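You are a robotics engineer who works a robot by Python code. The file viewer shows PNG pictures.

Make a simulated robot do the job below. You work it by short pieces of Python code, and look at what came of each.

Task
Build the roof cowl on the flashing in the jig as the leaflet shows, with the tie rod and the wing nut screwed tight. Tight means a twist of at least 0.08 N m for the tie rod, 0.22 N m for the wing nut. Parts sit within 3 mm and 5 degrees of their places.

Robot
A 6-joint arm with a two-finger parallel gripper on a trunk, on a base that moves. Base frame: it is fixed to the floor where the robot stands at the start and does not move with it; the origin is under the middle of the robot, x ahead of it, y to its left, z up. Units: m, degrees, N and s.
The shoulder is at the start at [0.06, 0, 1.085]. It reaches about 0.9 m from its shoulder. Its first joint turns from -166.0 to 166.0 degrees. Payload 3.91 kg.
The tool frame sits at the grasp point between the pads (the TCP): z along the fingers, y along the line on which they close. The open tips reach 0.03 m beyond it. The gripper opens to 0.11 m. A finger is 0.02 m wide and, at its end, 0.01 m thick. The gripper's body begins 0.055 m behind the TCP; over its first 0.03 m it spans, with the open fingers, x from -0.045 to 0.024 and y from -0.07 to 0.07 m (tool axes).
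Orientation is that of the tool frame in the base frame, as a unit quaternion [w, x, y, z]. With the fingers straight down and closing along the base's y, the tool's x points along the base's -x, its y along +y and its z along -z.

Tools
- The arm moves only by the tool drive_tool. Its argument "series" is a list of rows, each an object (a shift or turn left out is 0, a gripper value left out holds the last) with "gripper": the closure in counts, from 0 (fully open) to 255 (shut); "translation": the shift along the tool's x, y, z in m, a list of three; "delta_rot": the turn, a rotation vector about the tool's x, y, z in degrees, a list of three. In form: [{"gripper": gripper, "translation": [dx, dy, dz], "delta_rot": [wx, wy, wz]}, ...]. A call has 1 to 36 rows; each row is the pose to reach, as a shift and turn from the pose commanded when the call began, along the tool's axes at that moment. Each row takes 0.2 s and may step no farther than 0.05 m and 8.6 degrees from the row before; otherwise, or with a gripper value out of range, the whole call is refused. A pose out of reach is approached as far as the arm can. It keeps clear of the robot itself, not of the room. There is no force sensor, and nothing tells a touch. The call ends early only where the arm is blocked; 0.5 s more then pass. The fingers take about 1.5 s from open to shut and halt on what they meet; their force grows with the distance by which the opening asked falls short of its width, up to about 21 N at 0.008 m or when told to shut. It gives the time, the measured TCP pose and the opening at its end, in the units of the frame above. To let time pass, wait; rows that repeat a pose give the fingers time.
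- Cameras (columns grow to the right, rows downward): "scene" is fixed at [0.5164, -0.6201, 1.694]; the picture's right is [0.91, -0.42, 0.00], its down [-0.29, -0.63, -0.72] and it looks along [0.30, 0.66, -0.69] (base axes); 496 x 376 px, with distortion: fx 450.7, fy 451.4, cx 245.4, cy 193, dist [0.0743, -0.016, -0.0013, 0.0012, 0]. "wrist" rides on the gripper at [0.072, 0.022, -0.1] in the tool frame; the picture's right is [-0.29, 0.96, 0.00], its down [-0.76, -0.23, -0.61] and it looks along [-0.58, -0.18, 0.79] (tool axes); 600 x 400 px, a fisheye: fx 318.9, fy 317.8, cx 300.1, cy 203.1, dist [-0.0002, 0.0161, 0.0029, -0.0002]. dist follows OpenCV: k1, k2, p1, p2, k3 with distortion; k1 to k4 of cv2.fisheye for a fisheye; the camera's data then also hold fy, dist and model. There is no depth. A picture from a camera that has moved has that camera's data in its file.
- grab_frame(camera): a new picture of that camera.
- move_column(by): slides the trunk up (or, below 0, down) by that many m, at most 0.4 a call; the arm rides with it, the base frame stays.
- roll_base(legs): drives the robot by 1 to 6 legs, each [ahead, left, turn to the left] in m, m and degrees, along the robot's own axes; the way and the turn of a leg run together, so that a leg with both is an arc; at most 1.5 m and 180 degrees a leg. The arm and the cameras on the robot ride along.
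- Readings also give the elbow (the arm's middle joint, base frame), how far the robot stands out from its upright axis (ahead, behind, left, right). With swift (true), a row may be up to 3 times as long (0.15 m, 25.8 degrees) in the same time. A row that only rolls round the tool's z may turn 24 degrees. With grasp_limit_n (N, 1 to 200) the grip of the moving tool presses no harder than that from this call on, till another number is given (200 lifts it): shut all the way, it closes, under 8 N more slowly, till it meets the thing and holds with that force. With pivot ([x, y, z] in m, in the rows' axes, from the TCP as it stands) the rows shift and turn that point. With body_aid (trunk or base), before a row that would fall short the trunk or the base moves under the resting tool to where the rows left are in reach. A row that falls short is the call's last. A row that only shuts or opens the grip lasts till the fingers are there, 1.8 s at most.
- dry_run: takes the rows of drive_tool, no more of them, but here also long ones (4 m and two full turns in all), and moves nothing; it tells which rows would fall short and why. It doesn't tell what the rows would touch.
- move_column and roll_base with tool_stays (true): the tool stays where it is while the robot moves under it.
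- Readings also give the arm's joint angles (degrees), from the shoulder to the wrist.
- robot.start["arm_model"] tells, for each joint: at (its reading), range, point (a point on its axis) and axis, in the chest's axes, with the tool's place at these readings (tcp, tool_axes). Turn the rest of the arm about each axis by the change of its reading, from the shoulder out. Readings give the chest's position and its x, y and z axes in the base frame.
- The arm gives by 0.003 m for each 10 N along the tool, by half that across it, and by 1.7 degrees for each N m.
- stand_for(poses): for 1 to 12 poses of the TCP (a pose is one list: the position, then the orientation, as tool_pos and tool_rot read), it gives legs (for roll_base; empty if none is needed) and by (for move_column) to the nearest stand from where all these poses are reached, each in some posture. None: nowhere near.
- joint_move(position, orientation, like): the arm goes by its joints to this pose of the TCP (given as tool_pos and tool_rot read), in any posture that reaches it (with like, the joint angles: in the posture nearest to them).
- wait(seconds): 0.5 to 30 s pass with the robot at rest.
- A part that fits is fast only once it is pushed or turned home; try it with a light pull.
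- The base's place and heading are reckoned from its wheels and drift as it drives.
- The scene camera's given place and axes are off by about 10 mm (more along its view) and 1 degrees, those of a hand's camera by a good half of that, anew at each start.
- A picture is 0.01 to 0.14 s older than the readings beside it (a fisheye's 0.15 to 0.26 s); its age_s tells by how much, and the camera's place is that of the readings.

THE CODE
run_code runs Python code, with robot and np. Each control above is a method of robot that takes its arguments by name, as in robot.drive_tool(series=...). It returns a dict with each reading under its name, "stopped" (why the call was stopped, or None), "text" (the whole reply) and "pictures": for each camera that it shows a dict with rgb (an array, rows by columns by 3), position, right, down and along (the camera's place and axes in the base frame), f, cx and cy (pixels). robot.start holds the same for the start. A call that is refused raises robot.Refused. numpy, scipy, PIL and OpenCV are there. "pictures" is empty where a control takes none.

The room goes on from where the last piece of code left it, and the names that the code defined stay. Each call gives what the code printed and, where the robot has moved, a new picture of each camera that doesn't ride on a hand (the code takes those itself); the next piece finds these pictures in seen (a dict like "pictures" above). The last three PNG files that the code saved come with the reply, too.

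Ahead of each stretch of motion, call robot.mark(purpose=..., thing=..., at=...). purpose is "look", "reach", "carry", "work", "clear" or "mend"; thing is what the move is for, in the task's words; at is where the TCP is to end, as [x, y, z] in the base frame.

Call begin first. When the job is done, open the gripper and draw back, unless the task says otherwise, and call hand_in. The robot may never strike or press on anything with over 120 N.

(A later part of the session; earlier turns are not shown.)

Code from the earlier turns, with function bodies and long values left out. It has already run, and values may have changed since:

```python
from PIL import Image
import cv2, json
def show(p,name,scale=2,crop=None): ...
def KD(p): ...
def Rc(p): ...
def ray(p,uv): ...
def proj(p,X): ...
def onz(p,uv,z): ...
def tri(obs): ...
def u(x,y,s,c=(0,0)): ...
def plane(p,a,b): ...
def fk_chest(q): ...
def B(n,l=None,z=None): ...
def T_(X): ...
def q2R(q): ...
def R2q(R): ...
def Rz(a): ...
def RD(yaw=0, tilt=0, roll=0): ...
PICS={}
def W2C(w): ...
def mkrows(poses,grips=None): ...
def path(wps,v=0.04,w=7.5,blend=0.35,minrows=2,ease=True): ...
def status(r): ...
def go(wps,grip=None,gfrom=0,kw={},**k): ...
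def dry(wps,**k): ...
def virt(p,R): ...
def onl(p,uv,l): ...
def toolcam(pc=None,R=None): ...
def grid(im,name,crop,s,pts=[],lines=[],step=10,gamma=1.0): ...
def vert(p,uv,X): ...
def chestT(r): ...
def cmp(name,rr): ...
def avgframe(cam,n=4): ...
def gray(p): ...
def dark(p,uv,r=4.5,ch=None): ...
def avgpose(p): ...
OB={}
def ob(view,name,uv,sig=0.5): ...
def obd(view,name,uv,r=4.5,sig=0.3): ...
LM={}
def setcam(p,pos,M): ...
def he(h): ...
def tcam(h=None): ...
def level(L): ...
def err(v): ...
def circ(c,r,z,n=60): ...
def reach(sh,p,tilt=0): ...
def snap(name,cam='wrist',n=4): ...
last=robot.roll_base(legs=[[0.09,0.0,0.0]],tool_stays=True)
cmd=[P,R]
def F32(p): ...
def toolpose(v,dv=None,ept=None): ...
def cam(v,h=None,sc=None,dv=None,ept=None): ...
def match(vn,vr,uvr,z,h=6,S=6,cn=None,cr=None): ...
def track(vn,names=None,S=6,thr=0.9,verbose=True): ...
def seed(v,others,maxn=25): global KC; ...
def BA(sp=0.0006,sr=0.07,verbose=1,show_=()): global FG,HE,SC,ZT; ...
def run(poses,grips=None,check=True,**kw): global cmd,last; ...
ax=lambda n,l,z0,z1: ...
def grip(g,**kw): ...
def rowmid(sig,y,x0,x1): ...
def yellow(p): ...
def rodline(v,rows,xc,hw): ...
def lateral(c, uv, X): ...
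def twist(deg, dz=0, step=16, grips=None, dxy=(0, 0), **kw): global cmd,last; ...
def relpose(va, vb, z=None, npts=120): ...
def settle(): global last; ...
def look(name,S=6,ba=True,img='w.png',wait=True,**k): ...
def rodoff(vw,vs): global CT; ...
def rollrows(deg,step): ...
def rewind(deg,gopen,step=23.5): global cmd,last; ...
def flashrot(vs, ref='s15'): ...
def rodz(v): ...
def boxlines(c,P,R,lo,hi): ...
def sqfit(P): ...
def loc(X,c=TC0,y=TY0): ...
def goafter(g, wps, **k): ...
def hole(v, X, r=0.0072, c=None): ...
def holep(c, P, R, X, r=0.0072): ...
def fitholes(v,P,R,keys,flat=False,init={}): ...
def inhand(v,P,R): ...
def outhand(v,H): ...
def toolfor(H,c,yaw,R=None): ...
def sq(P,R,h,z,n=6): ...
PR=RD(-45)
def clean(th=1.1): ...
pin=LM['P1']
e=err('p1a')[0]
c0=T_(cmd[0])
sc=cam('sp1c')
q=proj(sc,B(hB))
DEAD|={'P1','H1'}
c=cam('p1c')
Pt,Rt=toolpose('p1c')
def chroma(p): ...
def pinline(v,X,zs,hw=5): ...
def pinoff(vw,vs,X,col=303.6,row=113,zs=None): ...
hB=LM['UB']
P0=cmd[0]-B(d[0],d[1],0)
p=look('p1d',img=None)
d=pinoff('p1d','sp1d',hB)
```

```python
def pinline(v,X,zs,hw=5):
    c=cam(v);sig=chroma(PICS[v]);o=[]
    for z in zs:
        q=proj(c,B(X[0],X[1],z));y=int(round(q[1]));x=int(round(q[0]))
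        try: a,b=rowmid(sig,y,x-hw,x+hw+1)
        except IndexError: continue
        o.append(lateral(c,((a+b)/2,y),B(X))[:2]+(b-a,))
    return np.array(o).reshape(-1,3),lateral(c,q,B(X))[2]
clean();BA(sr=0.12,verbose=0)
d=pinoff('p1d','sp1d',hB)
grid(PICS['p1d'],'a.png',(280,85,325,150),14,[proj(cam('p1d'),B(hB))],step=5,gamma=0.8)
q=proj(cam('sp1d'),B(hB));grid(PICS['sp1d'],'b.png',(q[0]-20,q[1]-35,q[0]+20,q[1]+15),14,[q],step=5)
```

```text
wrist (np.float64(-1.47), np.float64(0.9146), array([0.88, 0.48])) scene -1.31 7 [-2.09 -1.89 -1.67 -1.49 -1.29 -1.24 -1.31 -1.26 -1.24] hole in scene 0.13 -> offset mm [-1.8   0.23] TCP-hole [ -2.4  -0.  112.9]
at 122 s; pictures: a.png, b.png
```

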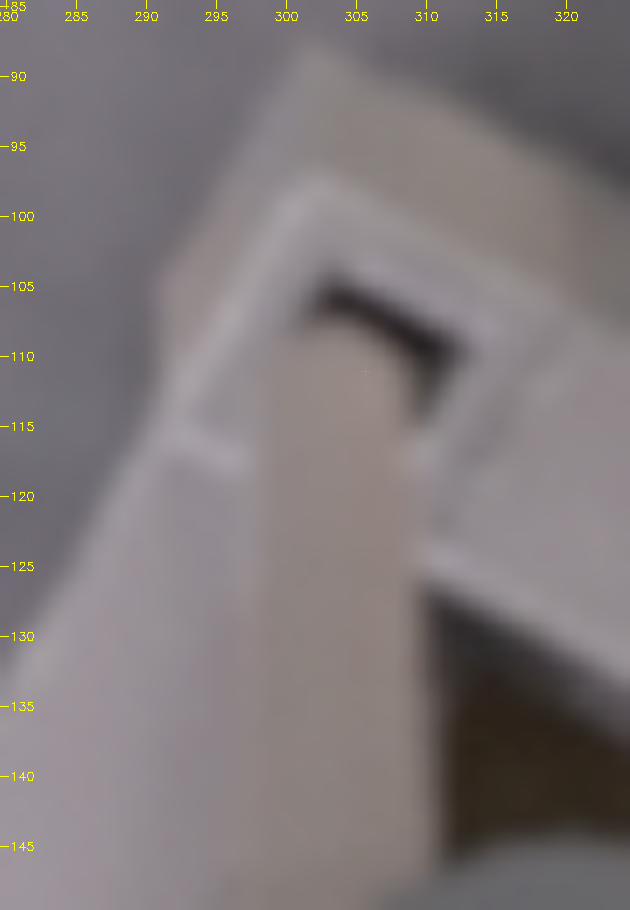

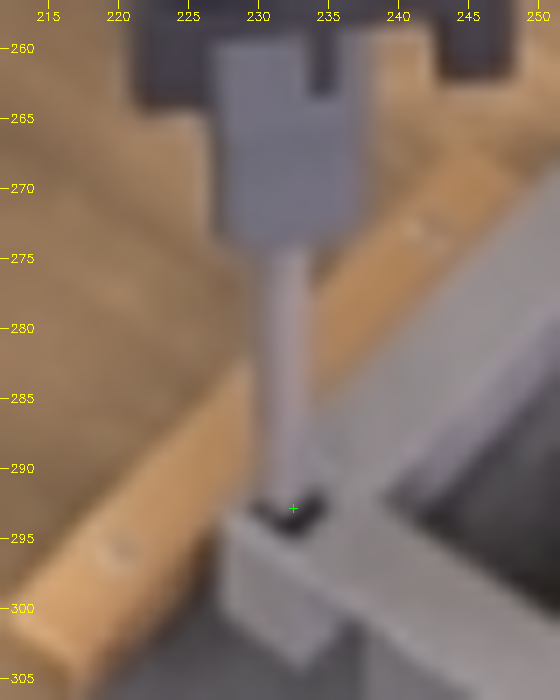

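```python
P0=cmd[0]+B(0.0020,0,0)
run([(P0+[0,0,-z],PR) for z in(0.0003,0.0015,0.0035,0.006,0.009,0.012)])
p=look('p1e',img=None);snap('sp1e','scene');d=pinoff('p1e','sp1e',hB)
ok=err('p1e')[0][2]<0.0025
if ok:
    P0=cmd[0]-B(d[0],d[1],0)*0.5
    run([(P0+[0,0,-z],PR) for z in(0.003,0.007,0.011,0.014,0.016,0.017)])
    p=look('p1f',img=None);snap('sp1f','scene');d=pinoff('p1f','sp1f',hB)
a=np.hstack([grid(PICS[v],None,(280,95,325,215),8,step=5,gamma=0.8) for v in('p1d','p1e','p1f') if v in PICS]);Image.fromarray(a).save('a.png')
```

```text
t 123.2 stopped None tcp(nlz) [ 0.581  -0.4543  1.0125] err mm [0.8 0.3 1. ] rot err [ 0.09 -0.07 -0.12] w 0.007 q [15.8, 11.0, 0.0, 117.0, 0.2, 51.9, 28.8] chest z 1.085
p1e tracked 53 ['CC', 'J1', 'J2', 'J3', 'LA', 'UA', 'UC'] [-0.5726 -0.6688]
p1e 53 rms 0.32 (array([ 0.8, -0.3, -0.4]), array([-0.1 , -0.04,  0.02])) []
p1e TCP [ 0.5818 -0.4555  1.0117] err [ 1.6 -0.9  0.2] [ 0.04 -0.1  -0.15]
wrist (np.float64(0.88), np.float64(0.9076), array([0.88, 0.48])) scene 0.61 5 [1.69 2.01 2.29 0.41 0.51 0.61 0.77 0.64 0.15] hole in scene 0.59 -> offset mm [0.99 0.02] TCP-hole [  0.8  -0.7 101.1]
t 125.0 stopped None tcp(nlz) [ 0.5806 -0.4563  0.9975] err mm [ 0.9 -1.6  3. ] rot err [ 0.21 -0.3  -0.23] w 0.007 q [16.1, 12.8, 0.0, 118.4, 0.3, 48.5, 28.4] chest z 1.0853
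p1f tracked 52 ['CC', 'J1', 'J3', 'LA', 'UA', 'UC'] [-0.1154 -0.5042]
p1f 52 rms 0.36 (array([ 0.2, -0.4, -0.5]), array([-0.1 , -0.06, -0.01])) []
p1f TCP [ 0.5803 -0.4561  0.9975] err [ 0.7 -1.5  3. ] [ 0.1  -0.46 -0.18]
wrist (np.float64(-0.1), np.float64(0.8937), array([0.87, 0.49])) scene 0.265 4 [-0.24  1.27  0.39  1.19  1.7   2.08  1.19  0.3   0.23  0.17 -0.54] hole in scene -3.76 -> offset mm [ 0.05 -0.3 ] TCP-hole [-0.7 -1.3 87. ]
at 126 s; pictures: scene, a.png
```

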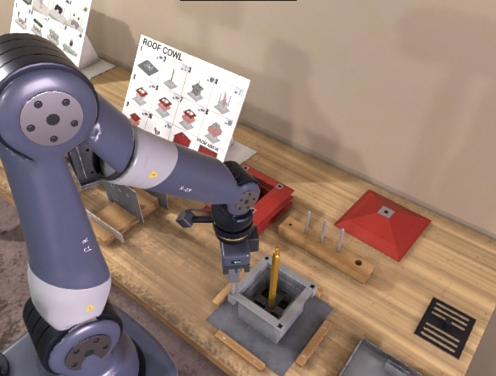

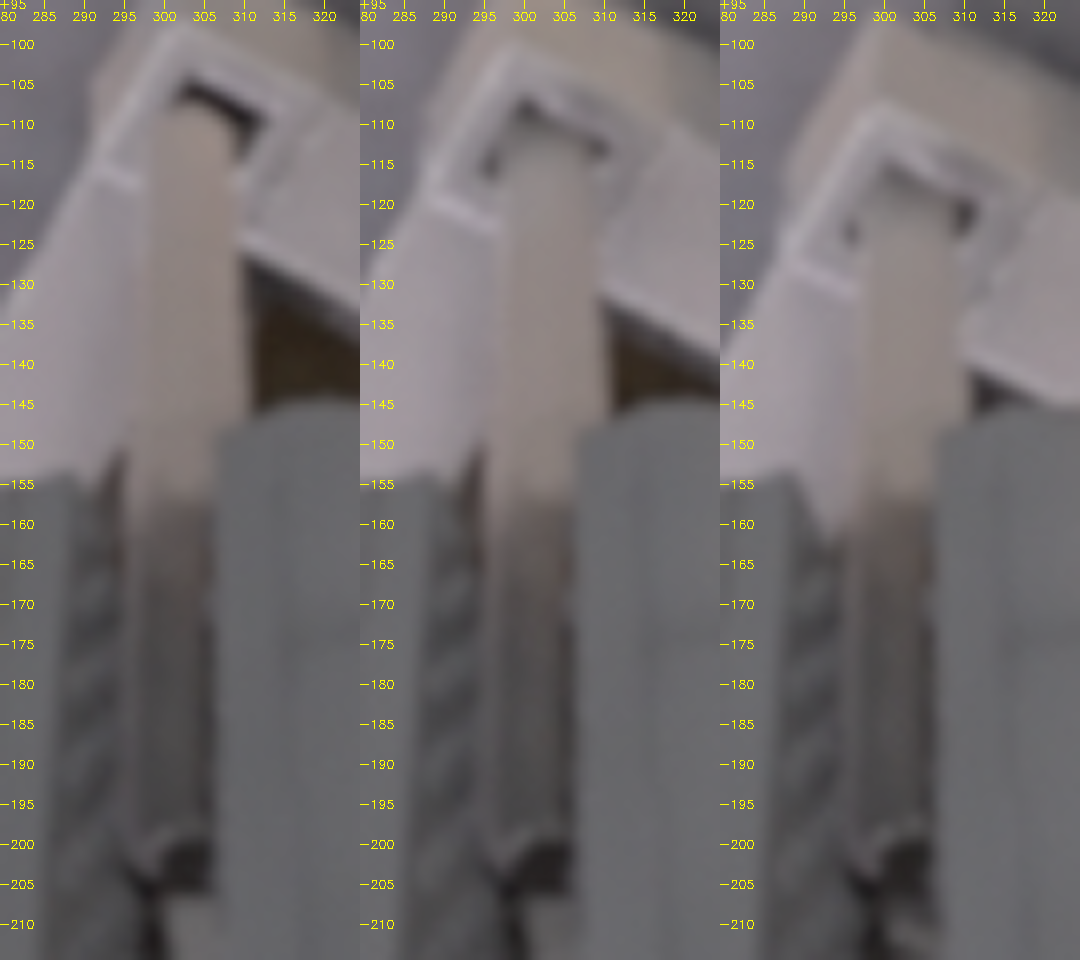

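```python
for v in('p1c','p1f'): print(v,[((hole(v,LM['U'+k])[0]-LM['U'+k])*1e3).round(2) for k in 'AC'])
for v in('sp1c','sp1f'): print(v,[((hole(v,LM['U'+k])[0]-LM['U'+k])*1e3).round(2) for k in 'ACD'])
DEAD|={'UA','UB','UC','UD'}
for v in('p1e','p1f'):
    for k in 'ABCD': OB.pop((v,'U'+k),None)
run([(cmd[0]+[0,0,-z],PR) for z in(0.0015,0.003)])
p=look('p1g',img=None);snap('sp1g','scene');relpose('p1f','p1g')
print([((hole('sp1g',LM['U'+k])[0]-LM['U'+k])*1e3).round(2) for k in 'ACD'])
a=np.hstack([grid(PICS[v],None,(280,95,325,215),8,step=5,gamma=0.8) for v in('p1f','p1g') if v in PICS]);Image.fromarray(a).save('a.png')
```

```text
p1c [array([-0.04,  0.02,  0.  ]), array([0.07, 0.04, 0.  ])]
p1f [array([ 0.49, -0.12,  0.  ]), array([-0.09, -0.21,  0.  ])]
sp1c [array([0.2 , 0.05, 0.  ]), array([ 0.24, -0.4 ,  0.  ]), array([0.02, 0.16, 0.  ])]
sp1f [array([ 0.38, -0.49,  0.  ]), array([-0.02, -0.23,  0.  ]), array([ 0.19, -0.19,  0.  ])]
t 126.2 stopped None tcp(nlz) [ 0.5811 -0.4561  0.9973] err mm [ 1.4 -1.5  5.8] rot err [-0.02 -0.41 -0.23] w 0.007 q [15.8, 12.9, 0.0, 118.3, 0.0, 48.5, 29.0] chest z 1.0843
p1g tracked 51 ['CC', 'J1', 'J2', 'J3', 'LA'] [-0.4728 -0.2285]
p1g 51 rms 0.38 (array([ 0.5,  0.2, -0.1]), array([-0.07, -0.06, -0.  ])) [('k111', array([ 0.4, -1.4])), ('k121', array([-1.4,  0.8]))]
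p1g TCP [ 0.5808 -0.4559  0.9971] err [ 1.1 -1.3  5.6] [-0.15 -0.41 -0.18]
p1f -> p1g 50 pts; moved mm [ 0.55  0.33 -0.29] deg [-0.25  0.07 -0.01] rms 0.074
[array([ 0.36, -0.46,  0.  ]), array([-0.05, -0.25,  0.  ]), array([ 0.19, -0.19,  0.  ])]
at 127 s; pictures: scene, a.png
```

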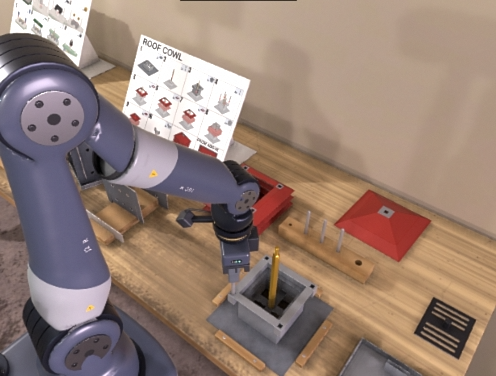

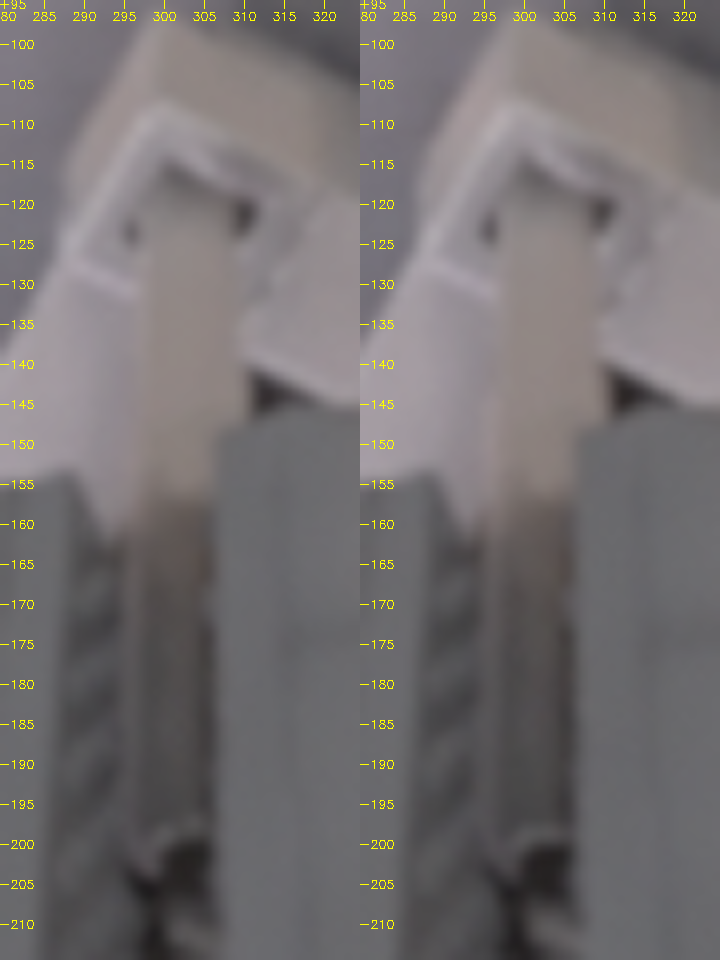

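```python
run([(cmd[0]+[0,0,z],PR) for z in(0.003,0.006,0.008)])
p=look('p1h',img=None);snap('sp1h','scene');relpose('p1g','p1h')
print([((hole('sp1h',LM['U'+k])[0]-LM['U'+k])*1e3).round(2) for k in 'ACD'])
a=np.hstack([grid(PICS[v],None,(280,95,325,215),8,step=5,gamma=0.8) for v in('p1g','p1h') if v in PICS]);Image.fromarray(a).save('a.png')
```

```text
t 127.6 stopped None tcp(nlz) [ 0.5806 -0.456   0.998 ] err mm [ 0.9 -1.4 -1.5] rot err [-0.11 -0.35 -0.23] w 0.007 q [15.9, 12.4, 0.0, 118.5, 0.1, 48.5, 28.8] chest z 1.0843
p1h tracked 51 ['CC', 'J1', 'J2', 'J3', 'LA'] [-0.9288  0.218 ]
p1h 51 rms 0.4 (array([ 0.7,  0.4, -0.7]), array([-0.01, -0.11, -0.  ])) [('k121', array([-1.6,  0.9]))]
p1h TCP [ 0.5801 -0.4559  0.998 ] err [ 0.5 -1.3 -1.5] [-0.1  -0.59 -0.16]
p1g -> p1h 51 pts; moved mm [-0.59  0.05  0.72] deg [ 0.03 -0.19  0.02] rms 0.137
[array([ 0.38, -0.48,  0.  ]), array([-0.05, -0.23,  0.  ]), array([ 0.17, -0.19,  0.  ])]
at 128 s; pictures: scene, a.png
```

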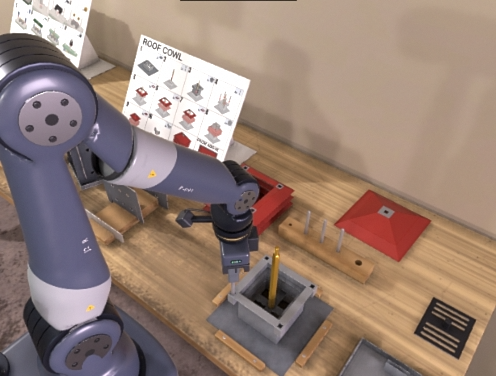

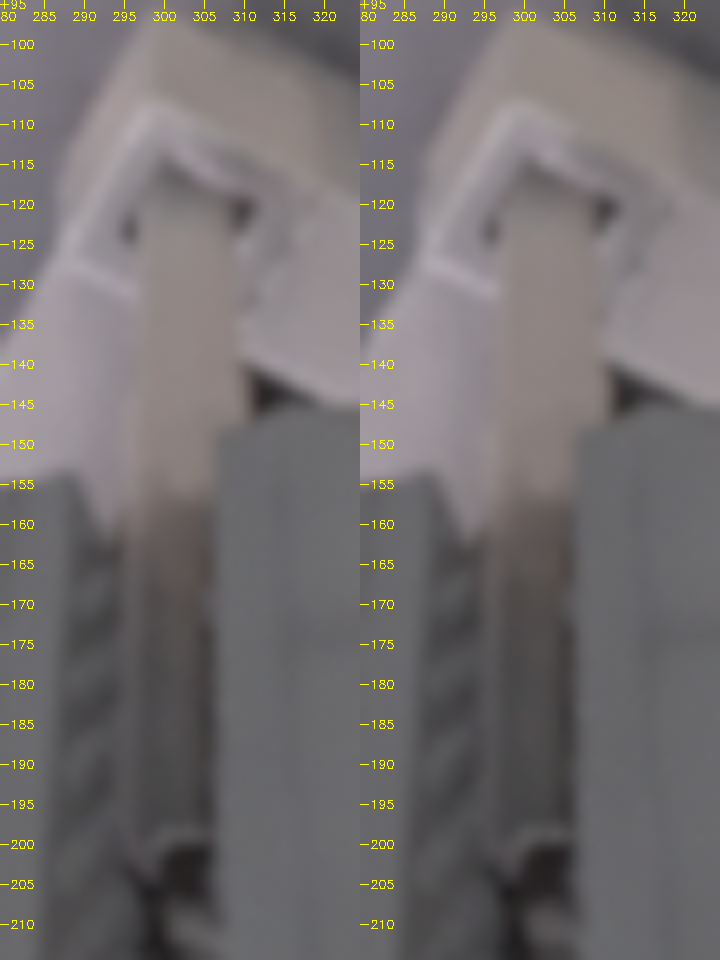

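```python
EB=np.array([0,-0.0007,0.0003])
def pickpin(tag,k,wps):
    pin=LM['P%d'%k]
    robot.mark(purpose='reach',thing='pin',at=list(B(pin[0],pin[1],0.933)))
    goafter(W2C(0.024),[(cmd[0]+[0,0,0.045],PR)]+[(B(w),PR) for w in wps]+[(B(np.array([pin[0],pin[1],0.985])-EB),PR),(B(np.array([pin[0],pin[1],0.9325])-EB),PR)],v=0.035,blend=0.35)
    p=look(tag+'a',img=None);Pt,Rt=toolpose(tag+'a');top=Rt.T@(B(pin)-Pt);print('top in tool',top)
    a=grid(p,None,(275,100,330,220),7,proj(cam(tag+'a'),[B(pin),B(LM['H%d'%k])]),step=5)
    assert np.abs(top[:2]).max()<0.004
    grip(255);p=look(tag+'b',img=None);Pt,Rt=toolpose(tag+'b');top=Rt.T@(B(pin)-Pt);print('top in tool',top)
    b=grid(p,None,(275,100,330,220),7,proj(cam(tag+'b'),[B(pin),B(LM['H%d'%k])]),step=5);Image.fromarray(np.hstack([a,b])).save('a.png')
    assert 0.005<last['grip_width']<0.0095
    DEAD.update({'P%d'%k,'H%d'%k});return top
def carrypin(tag,top,h,wps):
    X=LM['U'+h];seat=0.9944+top[2];c0=T_(cmd[0]);off=T_(PR@[top[0],0.0005,0])
    robot.mark(purpose='carry',thing='pin',at=list(B(X[0],X[1],seat)))
    t=np.array([X[0],X[1],seat+0.0255])-off-EB
    go([(B(c0[0],c0[1],1.0),PR)]+[(B(w),PR) for w in wps]+[(B(t[0],t[1],1.045),PR),(B(t),PR)],v=0.035,blend=0.35)
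    p=look(tag+'c',img=None);snap('s'+tag+'c','scene');Pt,Rt=toolpose(tag+'c')
    tip=T_(Pt+Rt@[top[0],0.0005,top[2]+0.104]);print('predicted tip-hole',((tip-X)*1e3).round(2))
    ax=np.array([Pt+Rt@[top[0],0.0005,top[2]+z] for z in np.linspace(0.04,0.104,8)])
    grid(p,'b.png',(280,85,325,150),12,list(proj(cam(tag+'c'),ax[-2:]))+[proj(cam(tag+'c'),B(X))],step=5,gamma=0.8)
    sc=cam('s'+tag+'c');q=proj(sc,B(X));grid(PICS['s'+tag+'c'],'c.png',(q[0]-20,q[1]-35,q[0]+20,q[1]+15),16,[q]+list(proj(sc,ax)),step=5)
    return seat,tip-X
clean()
print({k:LM[k] for k in('P2','P3','P4','H2','H3','H4')})
top=pickpin('p2',4,[(0.69,-0.452,1.045)])
seat,dp=carrypin('p2',top,'A',[(0.80,-0.565,1.045),(0.66,-0.578,1.045)])
d=pinoff('p2c','sp2c',LM['UA'])
```

```text
{'P2': array([ 0.8579, -0.4616,  0.9301]), 'P3': array([ 0.8577, -0.506 ,  0.9301]), 'P4': array([ 0.8573, -0.5512,  0.9301]), 'H2': array([ 0.8584, -0.4616,  0.8542]), 'H3': array([ 0.858 , -0.5065,  0.8542]), 'H4': array([ 0.8577, -0.5515,  0.8542])}
t 132.6 stopped None tcp(nlz) [ 0.8567 -0.5514  0.9326] err mm [-0.7 -0.9  0.4] rot err [ 0.14  0.18 -0.12] w 0.0238 q [17.2, 56.6, 0.0, 58.9, 0.0, 64.6, 27.6] chest z 1.0846
p2a tracked 26 ['CB', 'CC', 'G1'] [-0.1092  0.3644]
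p2a 26 rms 0.47 (array([ 0. ,  0.5, -0.1]), array([-0.07,  0.01,  0.04])) [('G1', array([0. , 1.4])), ('k11', array([ 1.4, -1.5]))]
p2a TCP [ 0.8565 -0.5506  0.9323] err [-0.8 -0.1  0.1] [-0.05  0.24 -0.16]
top in tool [-0.001   0.0001  0.0022]
t 133.9 stopped None tcp(nlz) [ 0.8574 -0.5506  0.9333] err mm [ 0.  -0.1  1.1] rot err [ 0.04  0.25 -0.12] w 0.007 q [17.2, 56.7, 0.0, 58.7, -0.1, 64.8, 27.5] chest z 1.0846
p2b tracked 28 ['CB', 'CC', 'G1'] [0.5002 0.0604]
p2b 28 rms 0.42 (array([-0.3, -0.1, -0.3]), array([-0.09, -0.  , -0.06])) [('k11', array([ 1.4, -1.6]))]
p2b TCP [ 0.8568 -0.5511  0.9325] err [-0.5 -0.5  0.3] [-0.08  0.28 -0.17]
top in tool [-0.0005  0.0002  0.0024]
t 138.1 stopped None tcp(nlz) [ 0.5777 -0.5738  1.0214] err mm [-0.7 -3.8 -0.6] rot err [ 0.16  0.02 -0.12] w 0.007 q [35.6, 16.9, 0.0, 107.8, 0.0, 55.4, 9.1] chest z 1.0849
p2c tracked 42 ['CB', 'CH'] [-0.453   0.0351]
p2c 42 rms 0.32 (array([ 0.4,  0.4, -0.4]), array([-0.08, -0.01, -0.04])) [('k18', array([ 0.8, -1.3]))]
p2c TCP [ 0.5778 -0.5737  1.0209] err [-0.6 -3.7 -1.1] [-0.05  0.02 -0.17]
predicted tip-hole [-0.63 -3.11  3.99]
wrist (np.float64(-2.22), np.float64(0.9197), array([0.88, 0.47])) scene nan 0 [ -4.69 -10.2  -10.94   6.46   5.35   1.02] hole in scene -1.08 -> offset mm [nan nan] TCP-hole [ -1.2  -3.  110.4]
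at 139 s; pictures: scene, a.png, b.png, c.png
```

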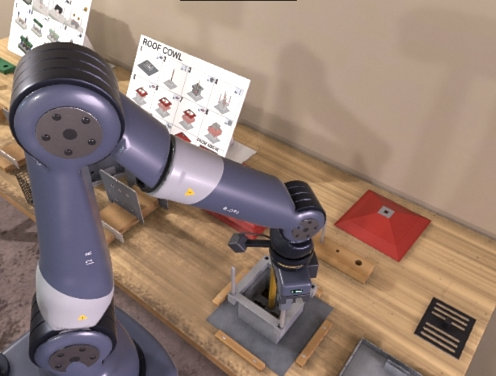

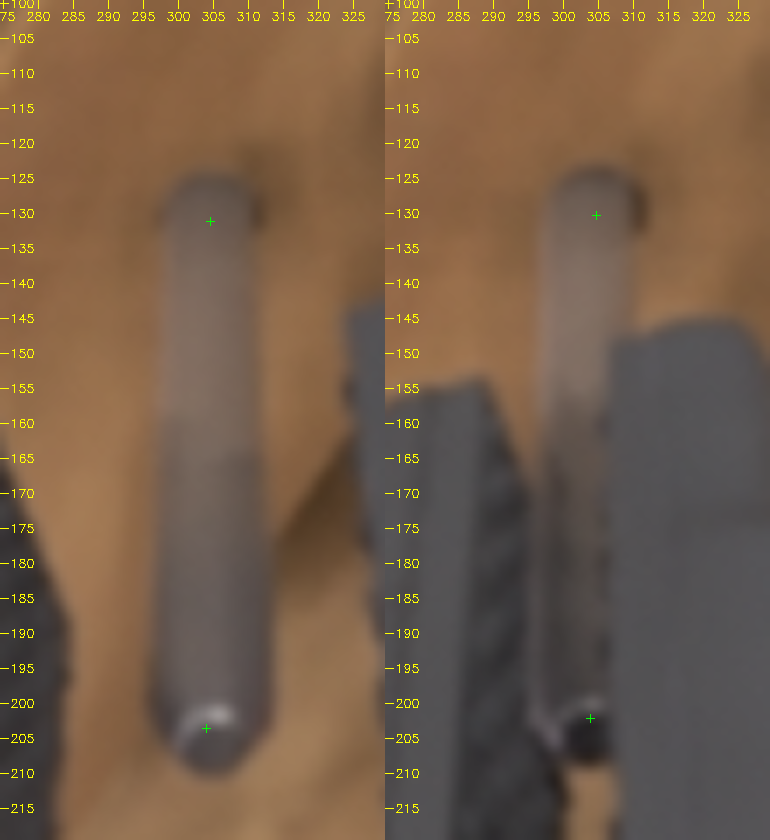

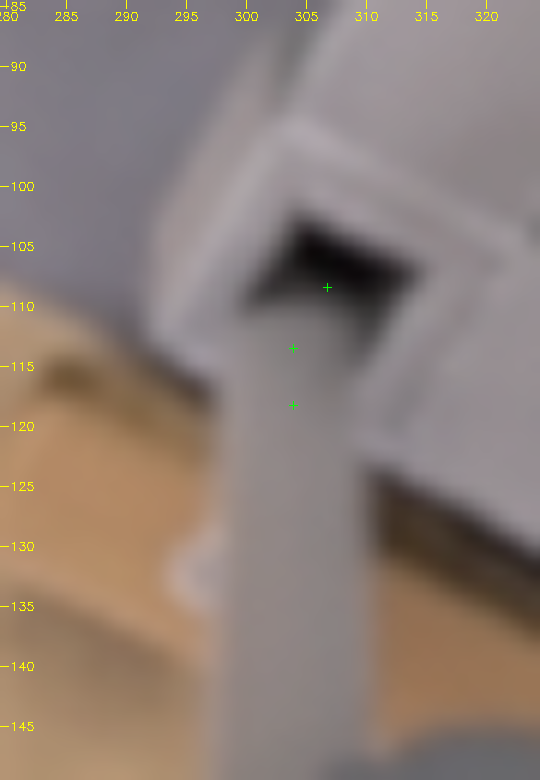

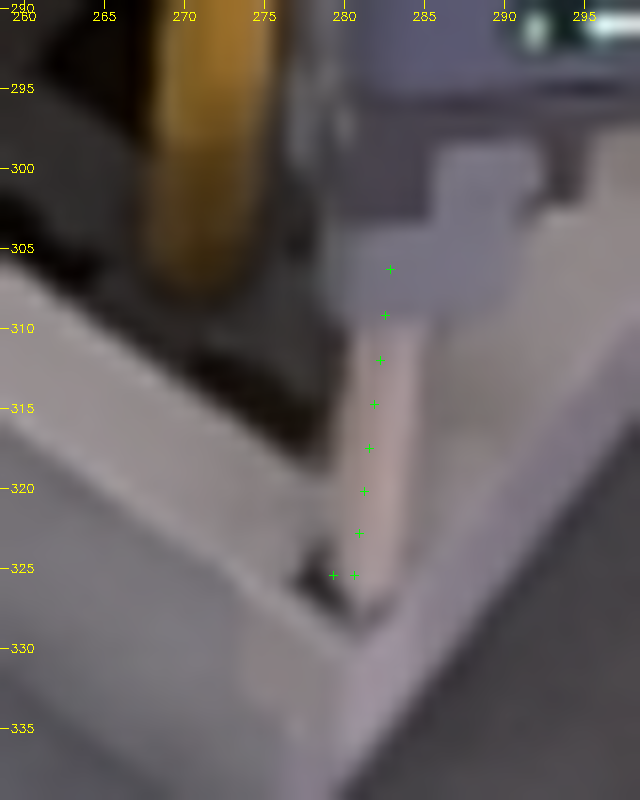

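```python
for k in 'ABCD': LM['U'+k]=LM['U'+k]+[0.0001,-0.0003,0]
def pincheck(v,top,X,img=True):
    p=look(v,img=None);snap('s'+v,'scene');Pt,Rt=toolpose(v)
    ax=np.array([Pt+Rt@[top[0],0.0004,top[2]+z] for z in np.linspace(0.04,0.104,8)]);tip=T_(ax[-1]);print('tip-hole',((tip-X)*1e3).round(2))
    if img:
        a=grid(p,None,(280,90,325,147),14,list(proj(cam(v),ax[-2:]))+[proj(cam(v),B(X))],step=5,gamma=0.8)
        sc=cam('s'+v);q=proj(sc,B(X)).astype(int);b=grid(PICS['s'+v],None,(q[0]-18,q[1]-42,q[0]+18,q[1]+15),14,[proj(sc,B(X))]+list(proj(sc,ax)),step=5)
        Image.fromarray(np.hstack([a,b])).save('b.png')
    return tip-X
top[0]=-0.0016
run([(cmd[0]+B(0,0.0018,z),PR) for z in(0,-0.001)])
dp=pincheck('p2d',top,LM['UA'])
```

```text
t 139.5 stopped None tcp(nlz) [ 0.5775 -0.5716  1.0214] err mm [-0.9 -3.4  0.4] rot err [ 0.07  0.09 -0.12] w 0.007 q [35.2, 16.7, 0.0, 108.1, 0.0, 55.3, 9.6] chest z 1.0849
p2d tracked 45 ['CB', 'CH', 'J1'] [-0.4793  0.2409]
p2d 45 rms 0.43 (array([ 0.4,  0.6, -0.4]), array([-0.07, -0.02, -0.02])) [('k18', array([ 0.9, -1.5])), ('k19', array([-1.6,  1.9]))]
p2d TCP [ 0.5783 -0.5708  1.0206] err [-0.1 -2.6 -0.4] [-0.03  0.02 -0.16]
tip-hole [ 0.55 -0.74  3.69]
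at 140 s; pictures: scene, b.png
```

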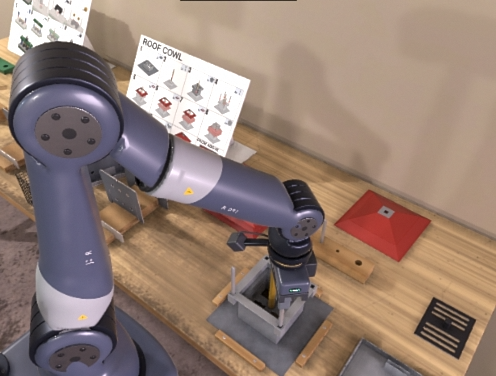

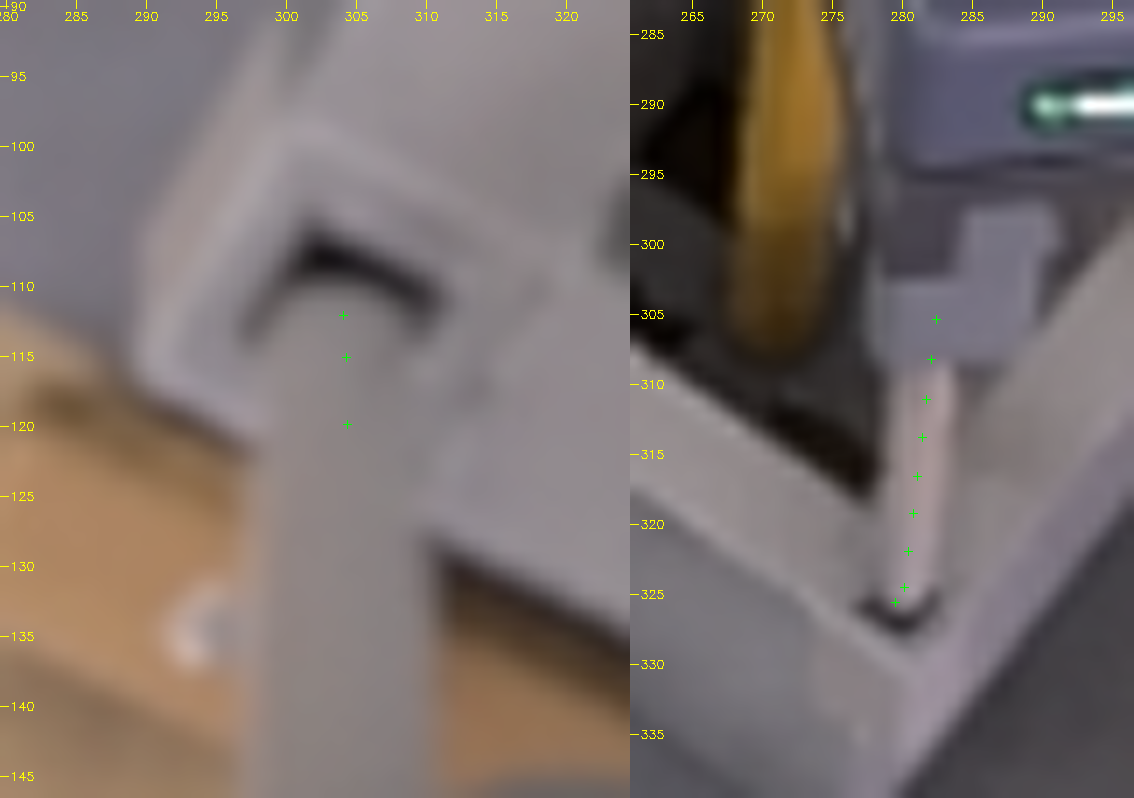

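```python
def insertpin(tag,top,h,seat,corr=(0,0)):
    X=LM['U'+h];P0=cmd[0]+B(corr[0],corr[1],0);D=P0[2]-(seat+0.014)
    run([(P0+[0,0,-D*f],PR) for f in(0.08,0.25,0.5,0.75,1)])
    d=pincheck(tag+'e',top,X,img=False)
    assert err(tag+'e')[0][2]<0.003 and np.abs(d[:2]).max()<0.0025,'not in'
    P0=cmd[0]-B(d[0],d[1],0)*0.6
    run([(P0+[0,0,-z],PR) for z in(0.003,0.007,0.011,0.0145,0.017,0.0185,0.0195)])
    d=pincheck(tag+'f',top,X);print('TCP above seat mm',(toolpose(tag+'f')[0][2]-seat)*1e3)
insertpin('p2',top,'A',seat,(-0.0002,0.0002))
a=np.hstack([grid(PICS[v],None,(280,95,325,215),8,step=5,gamma=0.8) for v in('p2d','p2f')]);Image.fromarray(a).save('a.png')
```

```text
t 141.2 stopped None tcp(nlz) [ 0.5785 -0.5705  1.0101] err mm [ 0.3 -2.5 -0.7] rot err [-0.04 -0.25 -0.23] w 0.007 q [35.2, 17.7, 0.0, 109.1, 0.1, 53.0, 9.5] chest z 1.0849
p2e tracked 45 ['CB', 'CH', 'J1'] [-0.3752  0.173 ]
p2e 45 rms 0.58 (array([0. , 0.5, 0.1]), array([-0.04, -0.08, -0.05])) [('k18', array([ 1.2, -1.8])), ('k19', array([-2.4,  2.9]))]
p2e TCP [ 0.578  -0.57    1.0101] err [-0.3 -2.  -0.7] [-0.07 -0.14 -0.19]
tip-hole [ 0.59 -0.24 -6.78]
t 143.3 stopped None tcp(nlz) [ 0.5776 -0.5685  0.9966] err mm [-0.3 -0.6  5.3] rot err [-0.23 -0.12 -0.12] w 0.007 q [35.0, 19.4, 0.0, 109.9, -0.1, 50.5, 9.8] chest z 1.0857
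p2f tracked 42 ['CB', 'CH', 'J1'] [-0.4975 -1.0138]
p2f 42 rms 0.48 (array([ 0.8, -0.4, -0.1]), array([-0.09, -0.05, -0.06])) [('k15', array([-0.4, -2. ])), ('k121', array([-1.2,  1.6]))]
p2f TCP [ 0.5779 -0.5696  0.997 ] err [ 0.1 -1.7  5.7] [-0.26 -0.12 -0.15]
tip-hole [  0.5   -0.19 -19.91]
TCP above seat mm 0.15729487964233346
at 144 s; pictures: scene, b.png, a.png
```

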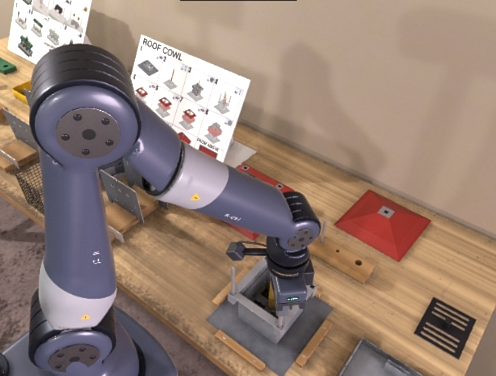

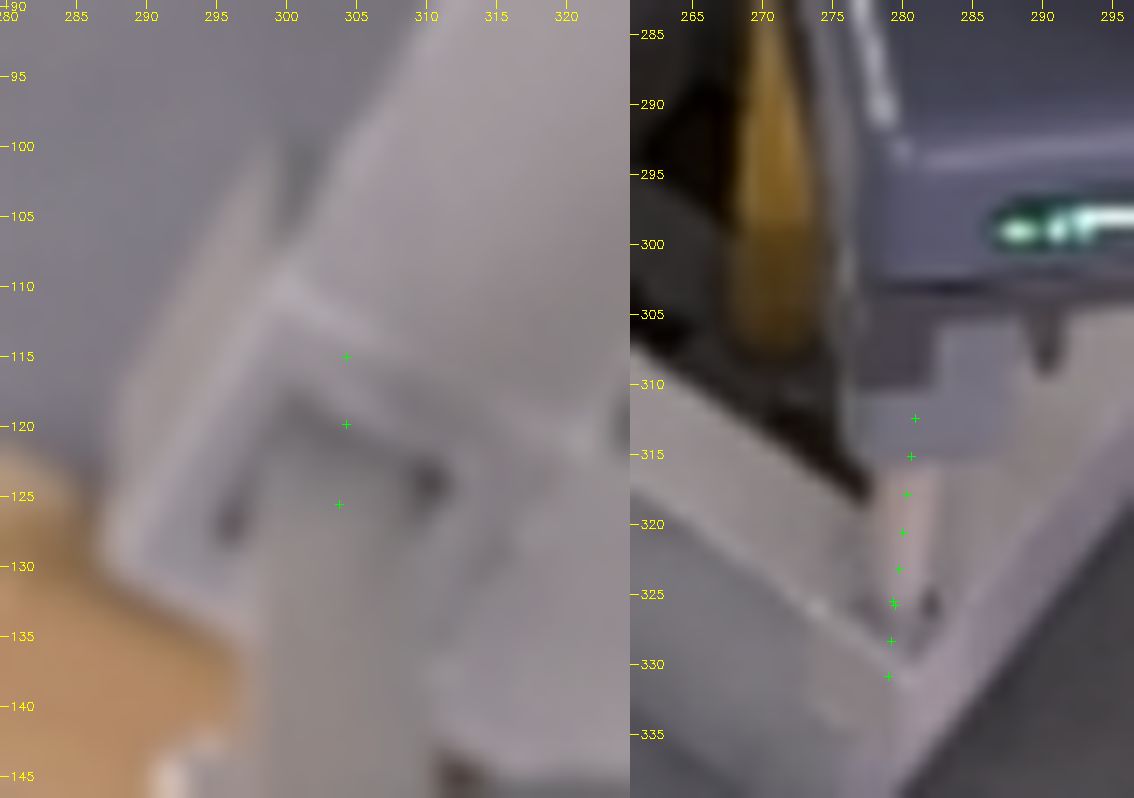

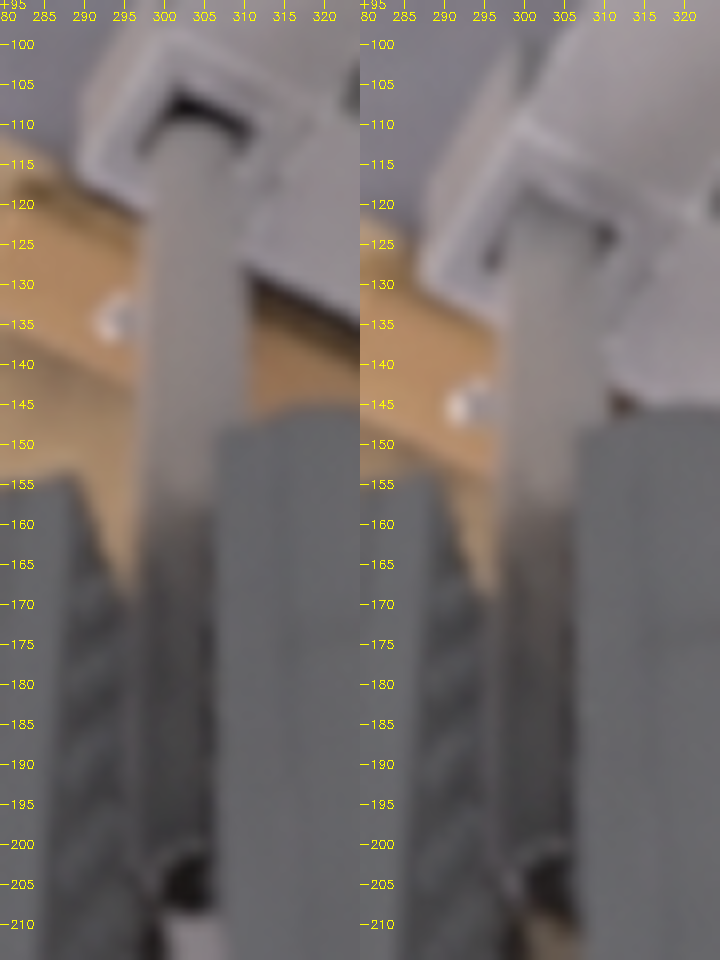

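```python
clean();BA(sr=0.12,verbose=0)
def goafter(g,wps,ease=0,**k):
    global cmd
    c0=cmd;pre=[]
    if ease: pre=[(c0[0]+[0,0,ease],c0[1].copy())];cmd=list(pre[0])
    ps=pre+[(cmd[0].copy(),cmd[1].copy())]+path(wps,**k);cmd=c0
    return run(ps,[None]*len(pre)+[g]+[None]*(len(ps)-1-len(pre)))
def pickpin(tag,k,wps):
    pin=LM['P%d'%k]
    robot.mark(purpose='reach',thing='pin',at=list(B(pin[0],pin[1],0.933)))
    goafter(W2C(0.024),[(cmd[0]+[0,0,0.052],PR)]+[(B(w),PR) for w in wps]+[(B(np.array([pin[0],pin[1],0.985])-EB),PR),(B(np.array([pin[0],pin[1],0.9325])-EB),PR)],ease=0.005,v=0.035,blend=0.35)
    p=look(tag+'a',img=None);Pt,Rt=toolpose(tag+'a');top=Rt.T@(B(pin)-Pt);print('top in tool',top)
    a=grid(p,None,(275,100,330,220),7,proj(cam(tag+'a'),[B(pin),B(LM['H%d'%k])]),step=5)
    assert np.abs(top[:2]).max()<0.004
    grip(255);p=look(tag+'b',img=None);Pt,Rt=toolpose(tag+'b');top=Rt.T@(B(pin)-Pt)
    q=proj(cam(tag+'b'),B(pin));g=gray(p)[int(q[1])-8:int(q[1])+9,302:305].mean(1);k0=np.argmin(cv2.GaussianBlur(g[:,None],(0,0),1.5)[:,0]);row=int(q[1])-8+k0
    print('top in tool',top,'pred row',q[1],'dark row',row)
    b=grid(p,None,(275,100,330,220),7,proj(cam(tag+'b'),[B(pin),B(LM['H%d'%k])]),step=5);Image.fromarray(np.hstack([a,b])).save('a.png')
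    assert 0.005<last['grip_width']<0.0095
    top[0]-=np.clip((row-0.5-q[1])/2.0e3,-0.001,0.001)
    DEAD.update({'P%d'%k,'H%d'%k});return top
def carrypin(tag,top,h,wps):
    X=LM['U'+h];seat=0.9944+top[2];c0=T_(cmd[0]);off=T_(PR@[top[0],0.0004,0])
    robot.mark(purpose='carry',thing='pin',at=list(B(X[0],X[1],seat)))
    t=np.array([X[0],X[1],seat+0.025])-off-EB
    go([(B(c0[0],c0[1],1.0),PR)]+[(B(w),PR) for w in wps]+[(B(t[0],t[1],1.045),PR),(B(t),PR)],v=0.03,blend=0.35)
    return seat,pincheck(tag+'c',top,X)
top=pickpin('p3',3,[(0.68,-0.578,1.045)])
seat,dp=carrypin('p3',top,'D',[(0.81,-0.525,1.04)])
```

```text
t 148.2 stopped None tcp(nlz) [ 0.8576 -0.5072  0.9319] err mm [-0.1 -1.8 -0.3] rot err [-0.23 -0.12 -0.12] w 0.0238 q [13.0, 54.7, 0.0, 62.7, -0.2, 62.5, 31.8] chest z 1.0853
p3a tracked 31 ['CB', 'CC', 'G1', 'J7'] [0.7483 0.6944]
p3a 31 rms 0.31 (array([-0.7,  0.5, -0.2]), array([-0.09,  0.02, -0.05])) []
p3a TCP [ 0.8558 -0.5073  0.9323] err [-1.9 -1.9  0.1] [-0.3  -0.04 -0.16]
top in tool [-0.0004  0.0022  0.0024]
t 149.5 stopped None tcp(nlz) [ 0.8572 -0.5075  0.9329] err mm [-0.5 -2.2  0.7] rot err [-0.2  -0.28 -0.12] w 0.0069 q [13.0, 54.6, 0.0, 62.8, 0.0, 62.2, 31.7] chest z 1.0853
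p3b tracked 33 ['CB', 'CC', 'G1', 'J7'] [-0.0178  0.3136]
p3b 33 rms 0.28 (array([-0.1,  0.4, -0.4]), array([-0.09, -0.03, -0.04])) []
p3b TCP [ 0.8565 -0.5072  0.9325] err [-1.2 -1.8  0.3] [-0.13 -0.37 -0.14]
top in tool [-0.0001  0.0017  0.0026] pred row 200.62330379648213 dark row 205
t 152.8 stopped None tcp(nlz) [ 0.694  -0.5733  1.0215] err mm [ 0.3 -2.2 -0.2] rot err [-0.18  0.14 -0.12] w 0.0069 q [26.7, 29.8, 0.0, 89.1, -0.2, 61.0, 18.1] chest z 1.0853
p3c tracked 41 ['CB', 'CC', 'CH', 'J5', 'J6'] [ 0.3218 -0.077 ]
p3c 41 rms 0.3 (array([-0.1, -0.1,  0.1]), array([-0.03,  0.02, -0.06])) [('k11', array([-0.8,  1.4]))]
p3c TCP [ 0.6937 -0.5747  1.0216] err [ 0.  -3.6 -0. ] [-0.22  0.05 -0.19]
tip-hole [-0.09 -3.26  4.53]
at 153 s; pictures: scene, a.png, b.png
```

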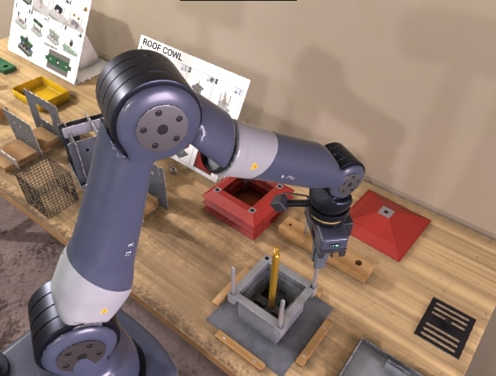

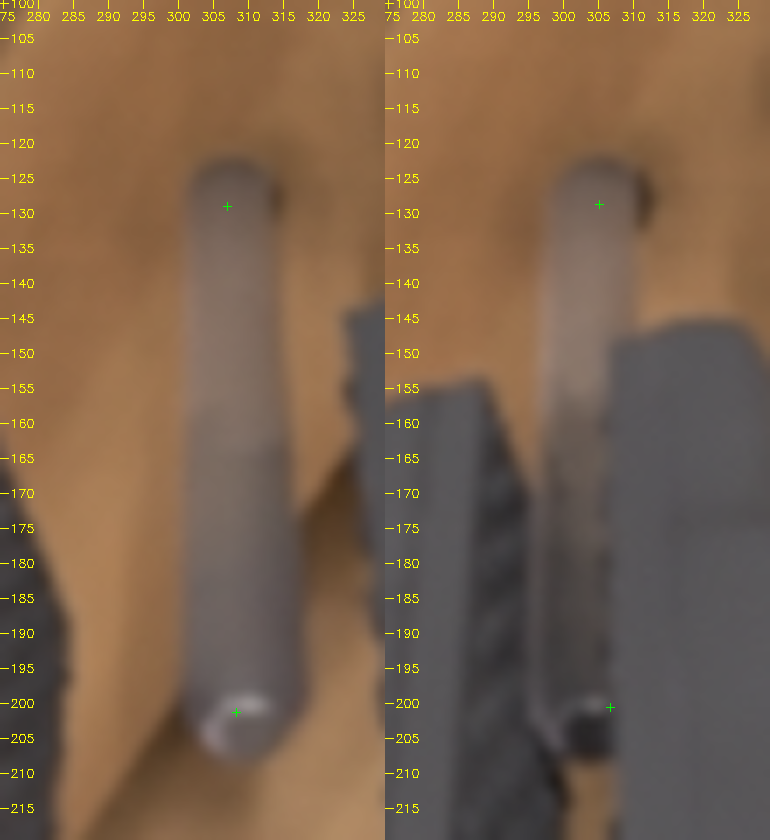

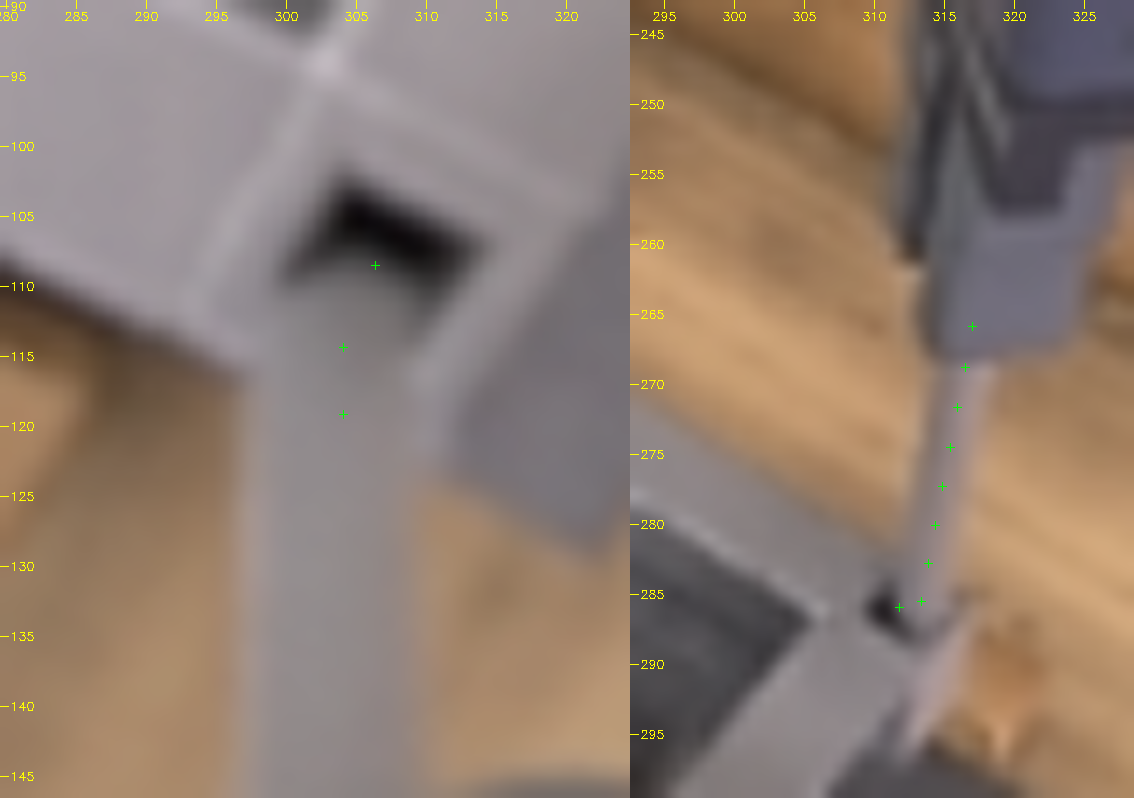

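```python
run([(cmd[0]+B(0.0005,0.0024,z),PR) for z in(0,-0.001)])
dp=pincheck('p3d',top,LM['UD'])+[-0.0005,-0.0003,0]
import shutil;shutil.copy('b.png','c.png')
if np.abs(dp[:2]).max()<0.0014:
    insertpin('p3',top,'D',seat,-dp[:2]*0.5)
```

```text
t 154.2 stopped None tcp(nlz) [ 0.6927 -0.5704  1.0202] err mm [-1.5 -1.6 -0.5] rot err [-0.09  0.07 -0.12] w 0.0069 q [26.2, 29.7, 0.0, 89.5, -0.2, 60.7, 18.6] chest z 1.0853
p3d tracked 43 ['CB', 'CC', 'CH', 'J5', 'J6', 'J8'] [-0.0506 -0.1385]
p3d 43 rms 0.42 (array([0.2, 0.3, 0.1]), array([-0.05, -0.01, -0.09])) [('k115', array([ 0.1, -1.6])), ('k144', array([-0.4,  2.2]))]
p3d TCP [ 0.6934 -0.5707  1.0206] err [-0.8 -2.  -0.1] [-0.23  0.04 -0.2 ]
tip-hole [-0.35  0.67  3.48]
t 155.9 stopped None tcp(nlz) [ 0.6943 -0.571   1.0127] err mm [-0.3 -2.   1.7] rot err [-0.48 -0.07 -0.23] w 0.0069 q [26.0, 30.4, 0.0, 90.0, -0.5, 59.3, 19.0] chest z 1.0854
p3e tracked 43 ['CB', 'CC', 'CH', 'J5', 'J6', 'J8'] [-0.1693  0.4144]
p3e 43 rms 0.47 (array([0.2, 0.5, 0. ]), array([-0.  ,  0.01, -0.05])) [('k43', array([-1.8,  1.2])), ('k115', array([ 0.1, -1.8])), ('k144', array([-0.1,  2. ]))]
p3e TCP [ 0.6947 -0.5703  1.0126] err [ 0.1 -1.4  1.7] [-0.55 -0.09 -0.18]
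tip-hole [ 1.15  0.51 -4.45]
t 157.9 stopped None tcp(nlz) [ 0.6934 -0.5705  0.9975] err mm [-0.5 -1.3  6. ] rot err [-0.36 -0.3  -0.12] w 0.0069 q [26.1, 31.8, 0.0, 91.1, -0.3, 56.7, 18.7] chest z 1.0842
p3f tracked 44 ['CB', 'CC', 'CH', 'J5', 'J6', 'J8'] [-0.126  -0.3065]
p3f 44 rms 0.56 (array([0.3, 0.1, 0.4]), array([-0.04, -0.03, -0.09])) [('k18', array([ 0.7, -2. ])), ('k43', array([-2. ,  1.4])), ('k115', array([ 0. , -2.1])), ('k144', array([-0.1,  2.6]))]
p3f TCP [ 0.6936 -0.5706  0.9974] err [-0.4 -1.4  5.9] [-0.43 -0.3  -0.17]
tip-hole [  0.43   0.45 -19.73]
TCP above seat mm 0.3960270590549486
at 158 s; pictures: scene, c.png, b.png
```

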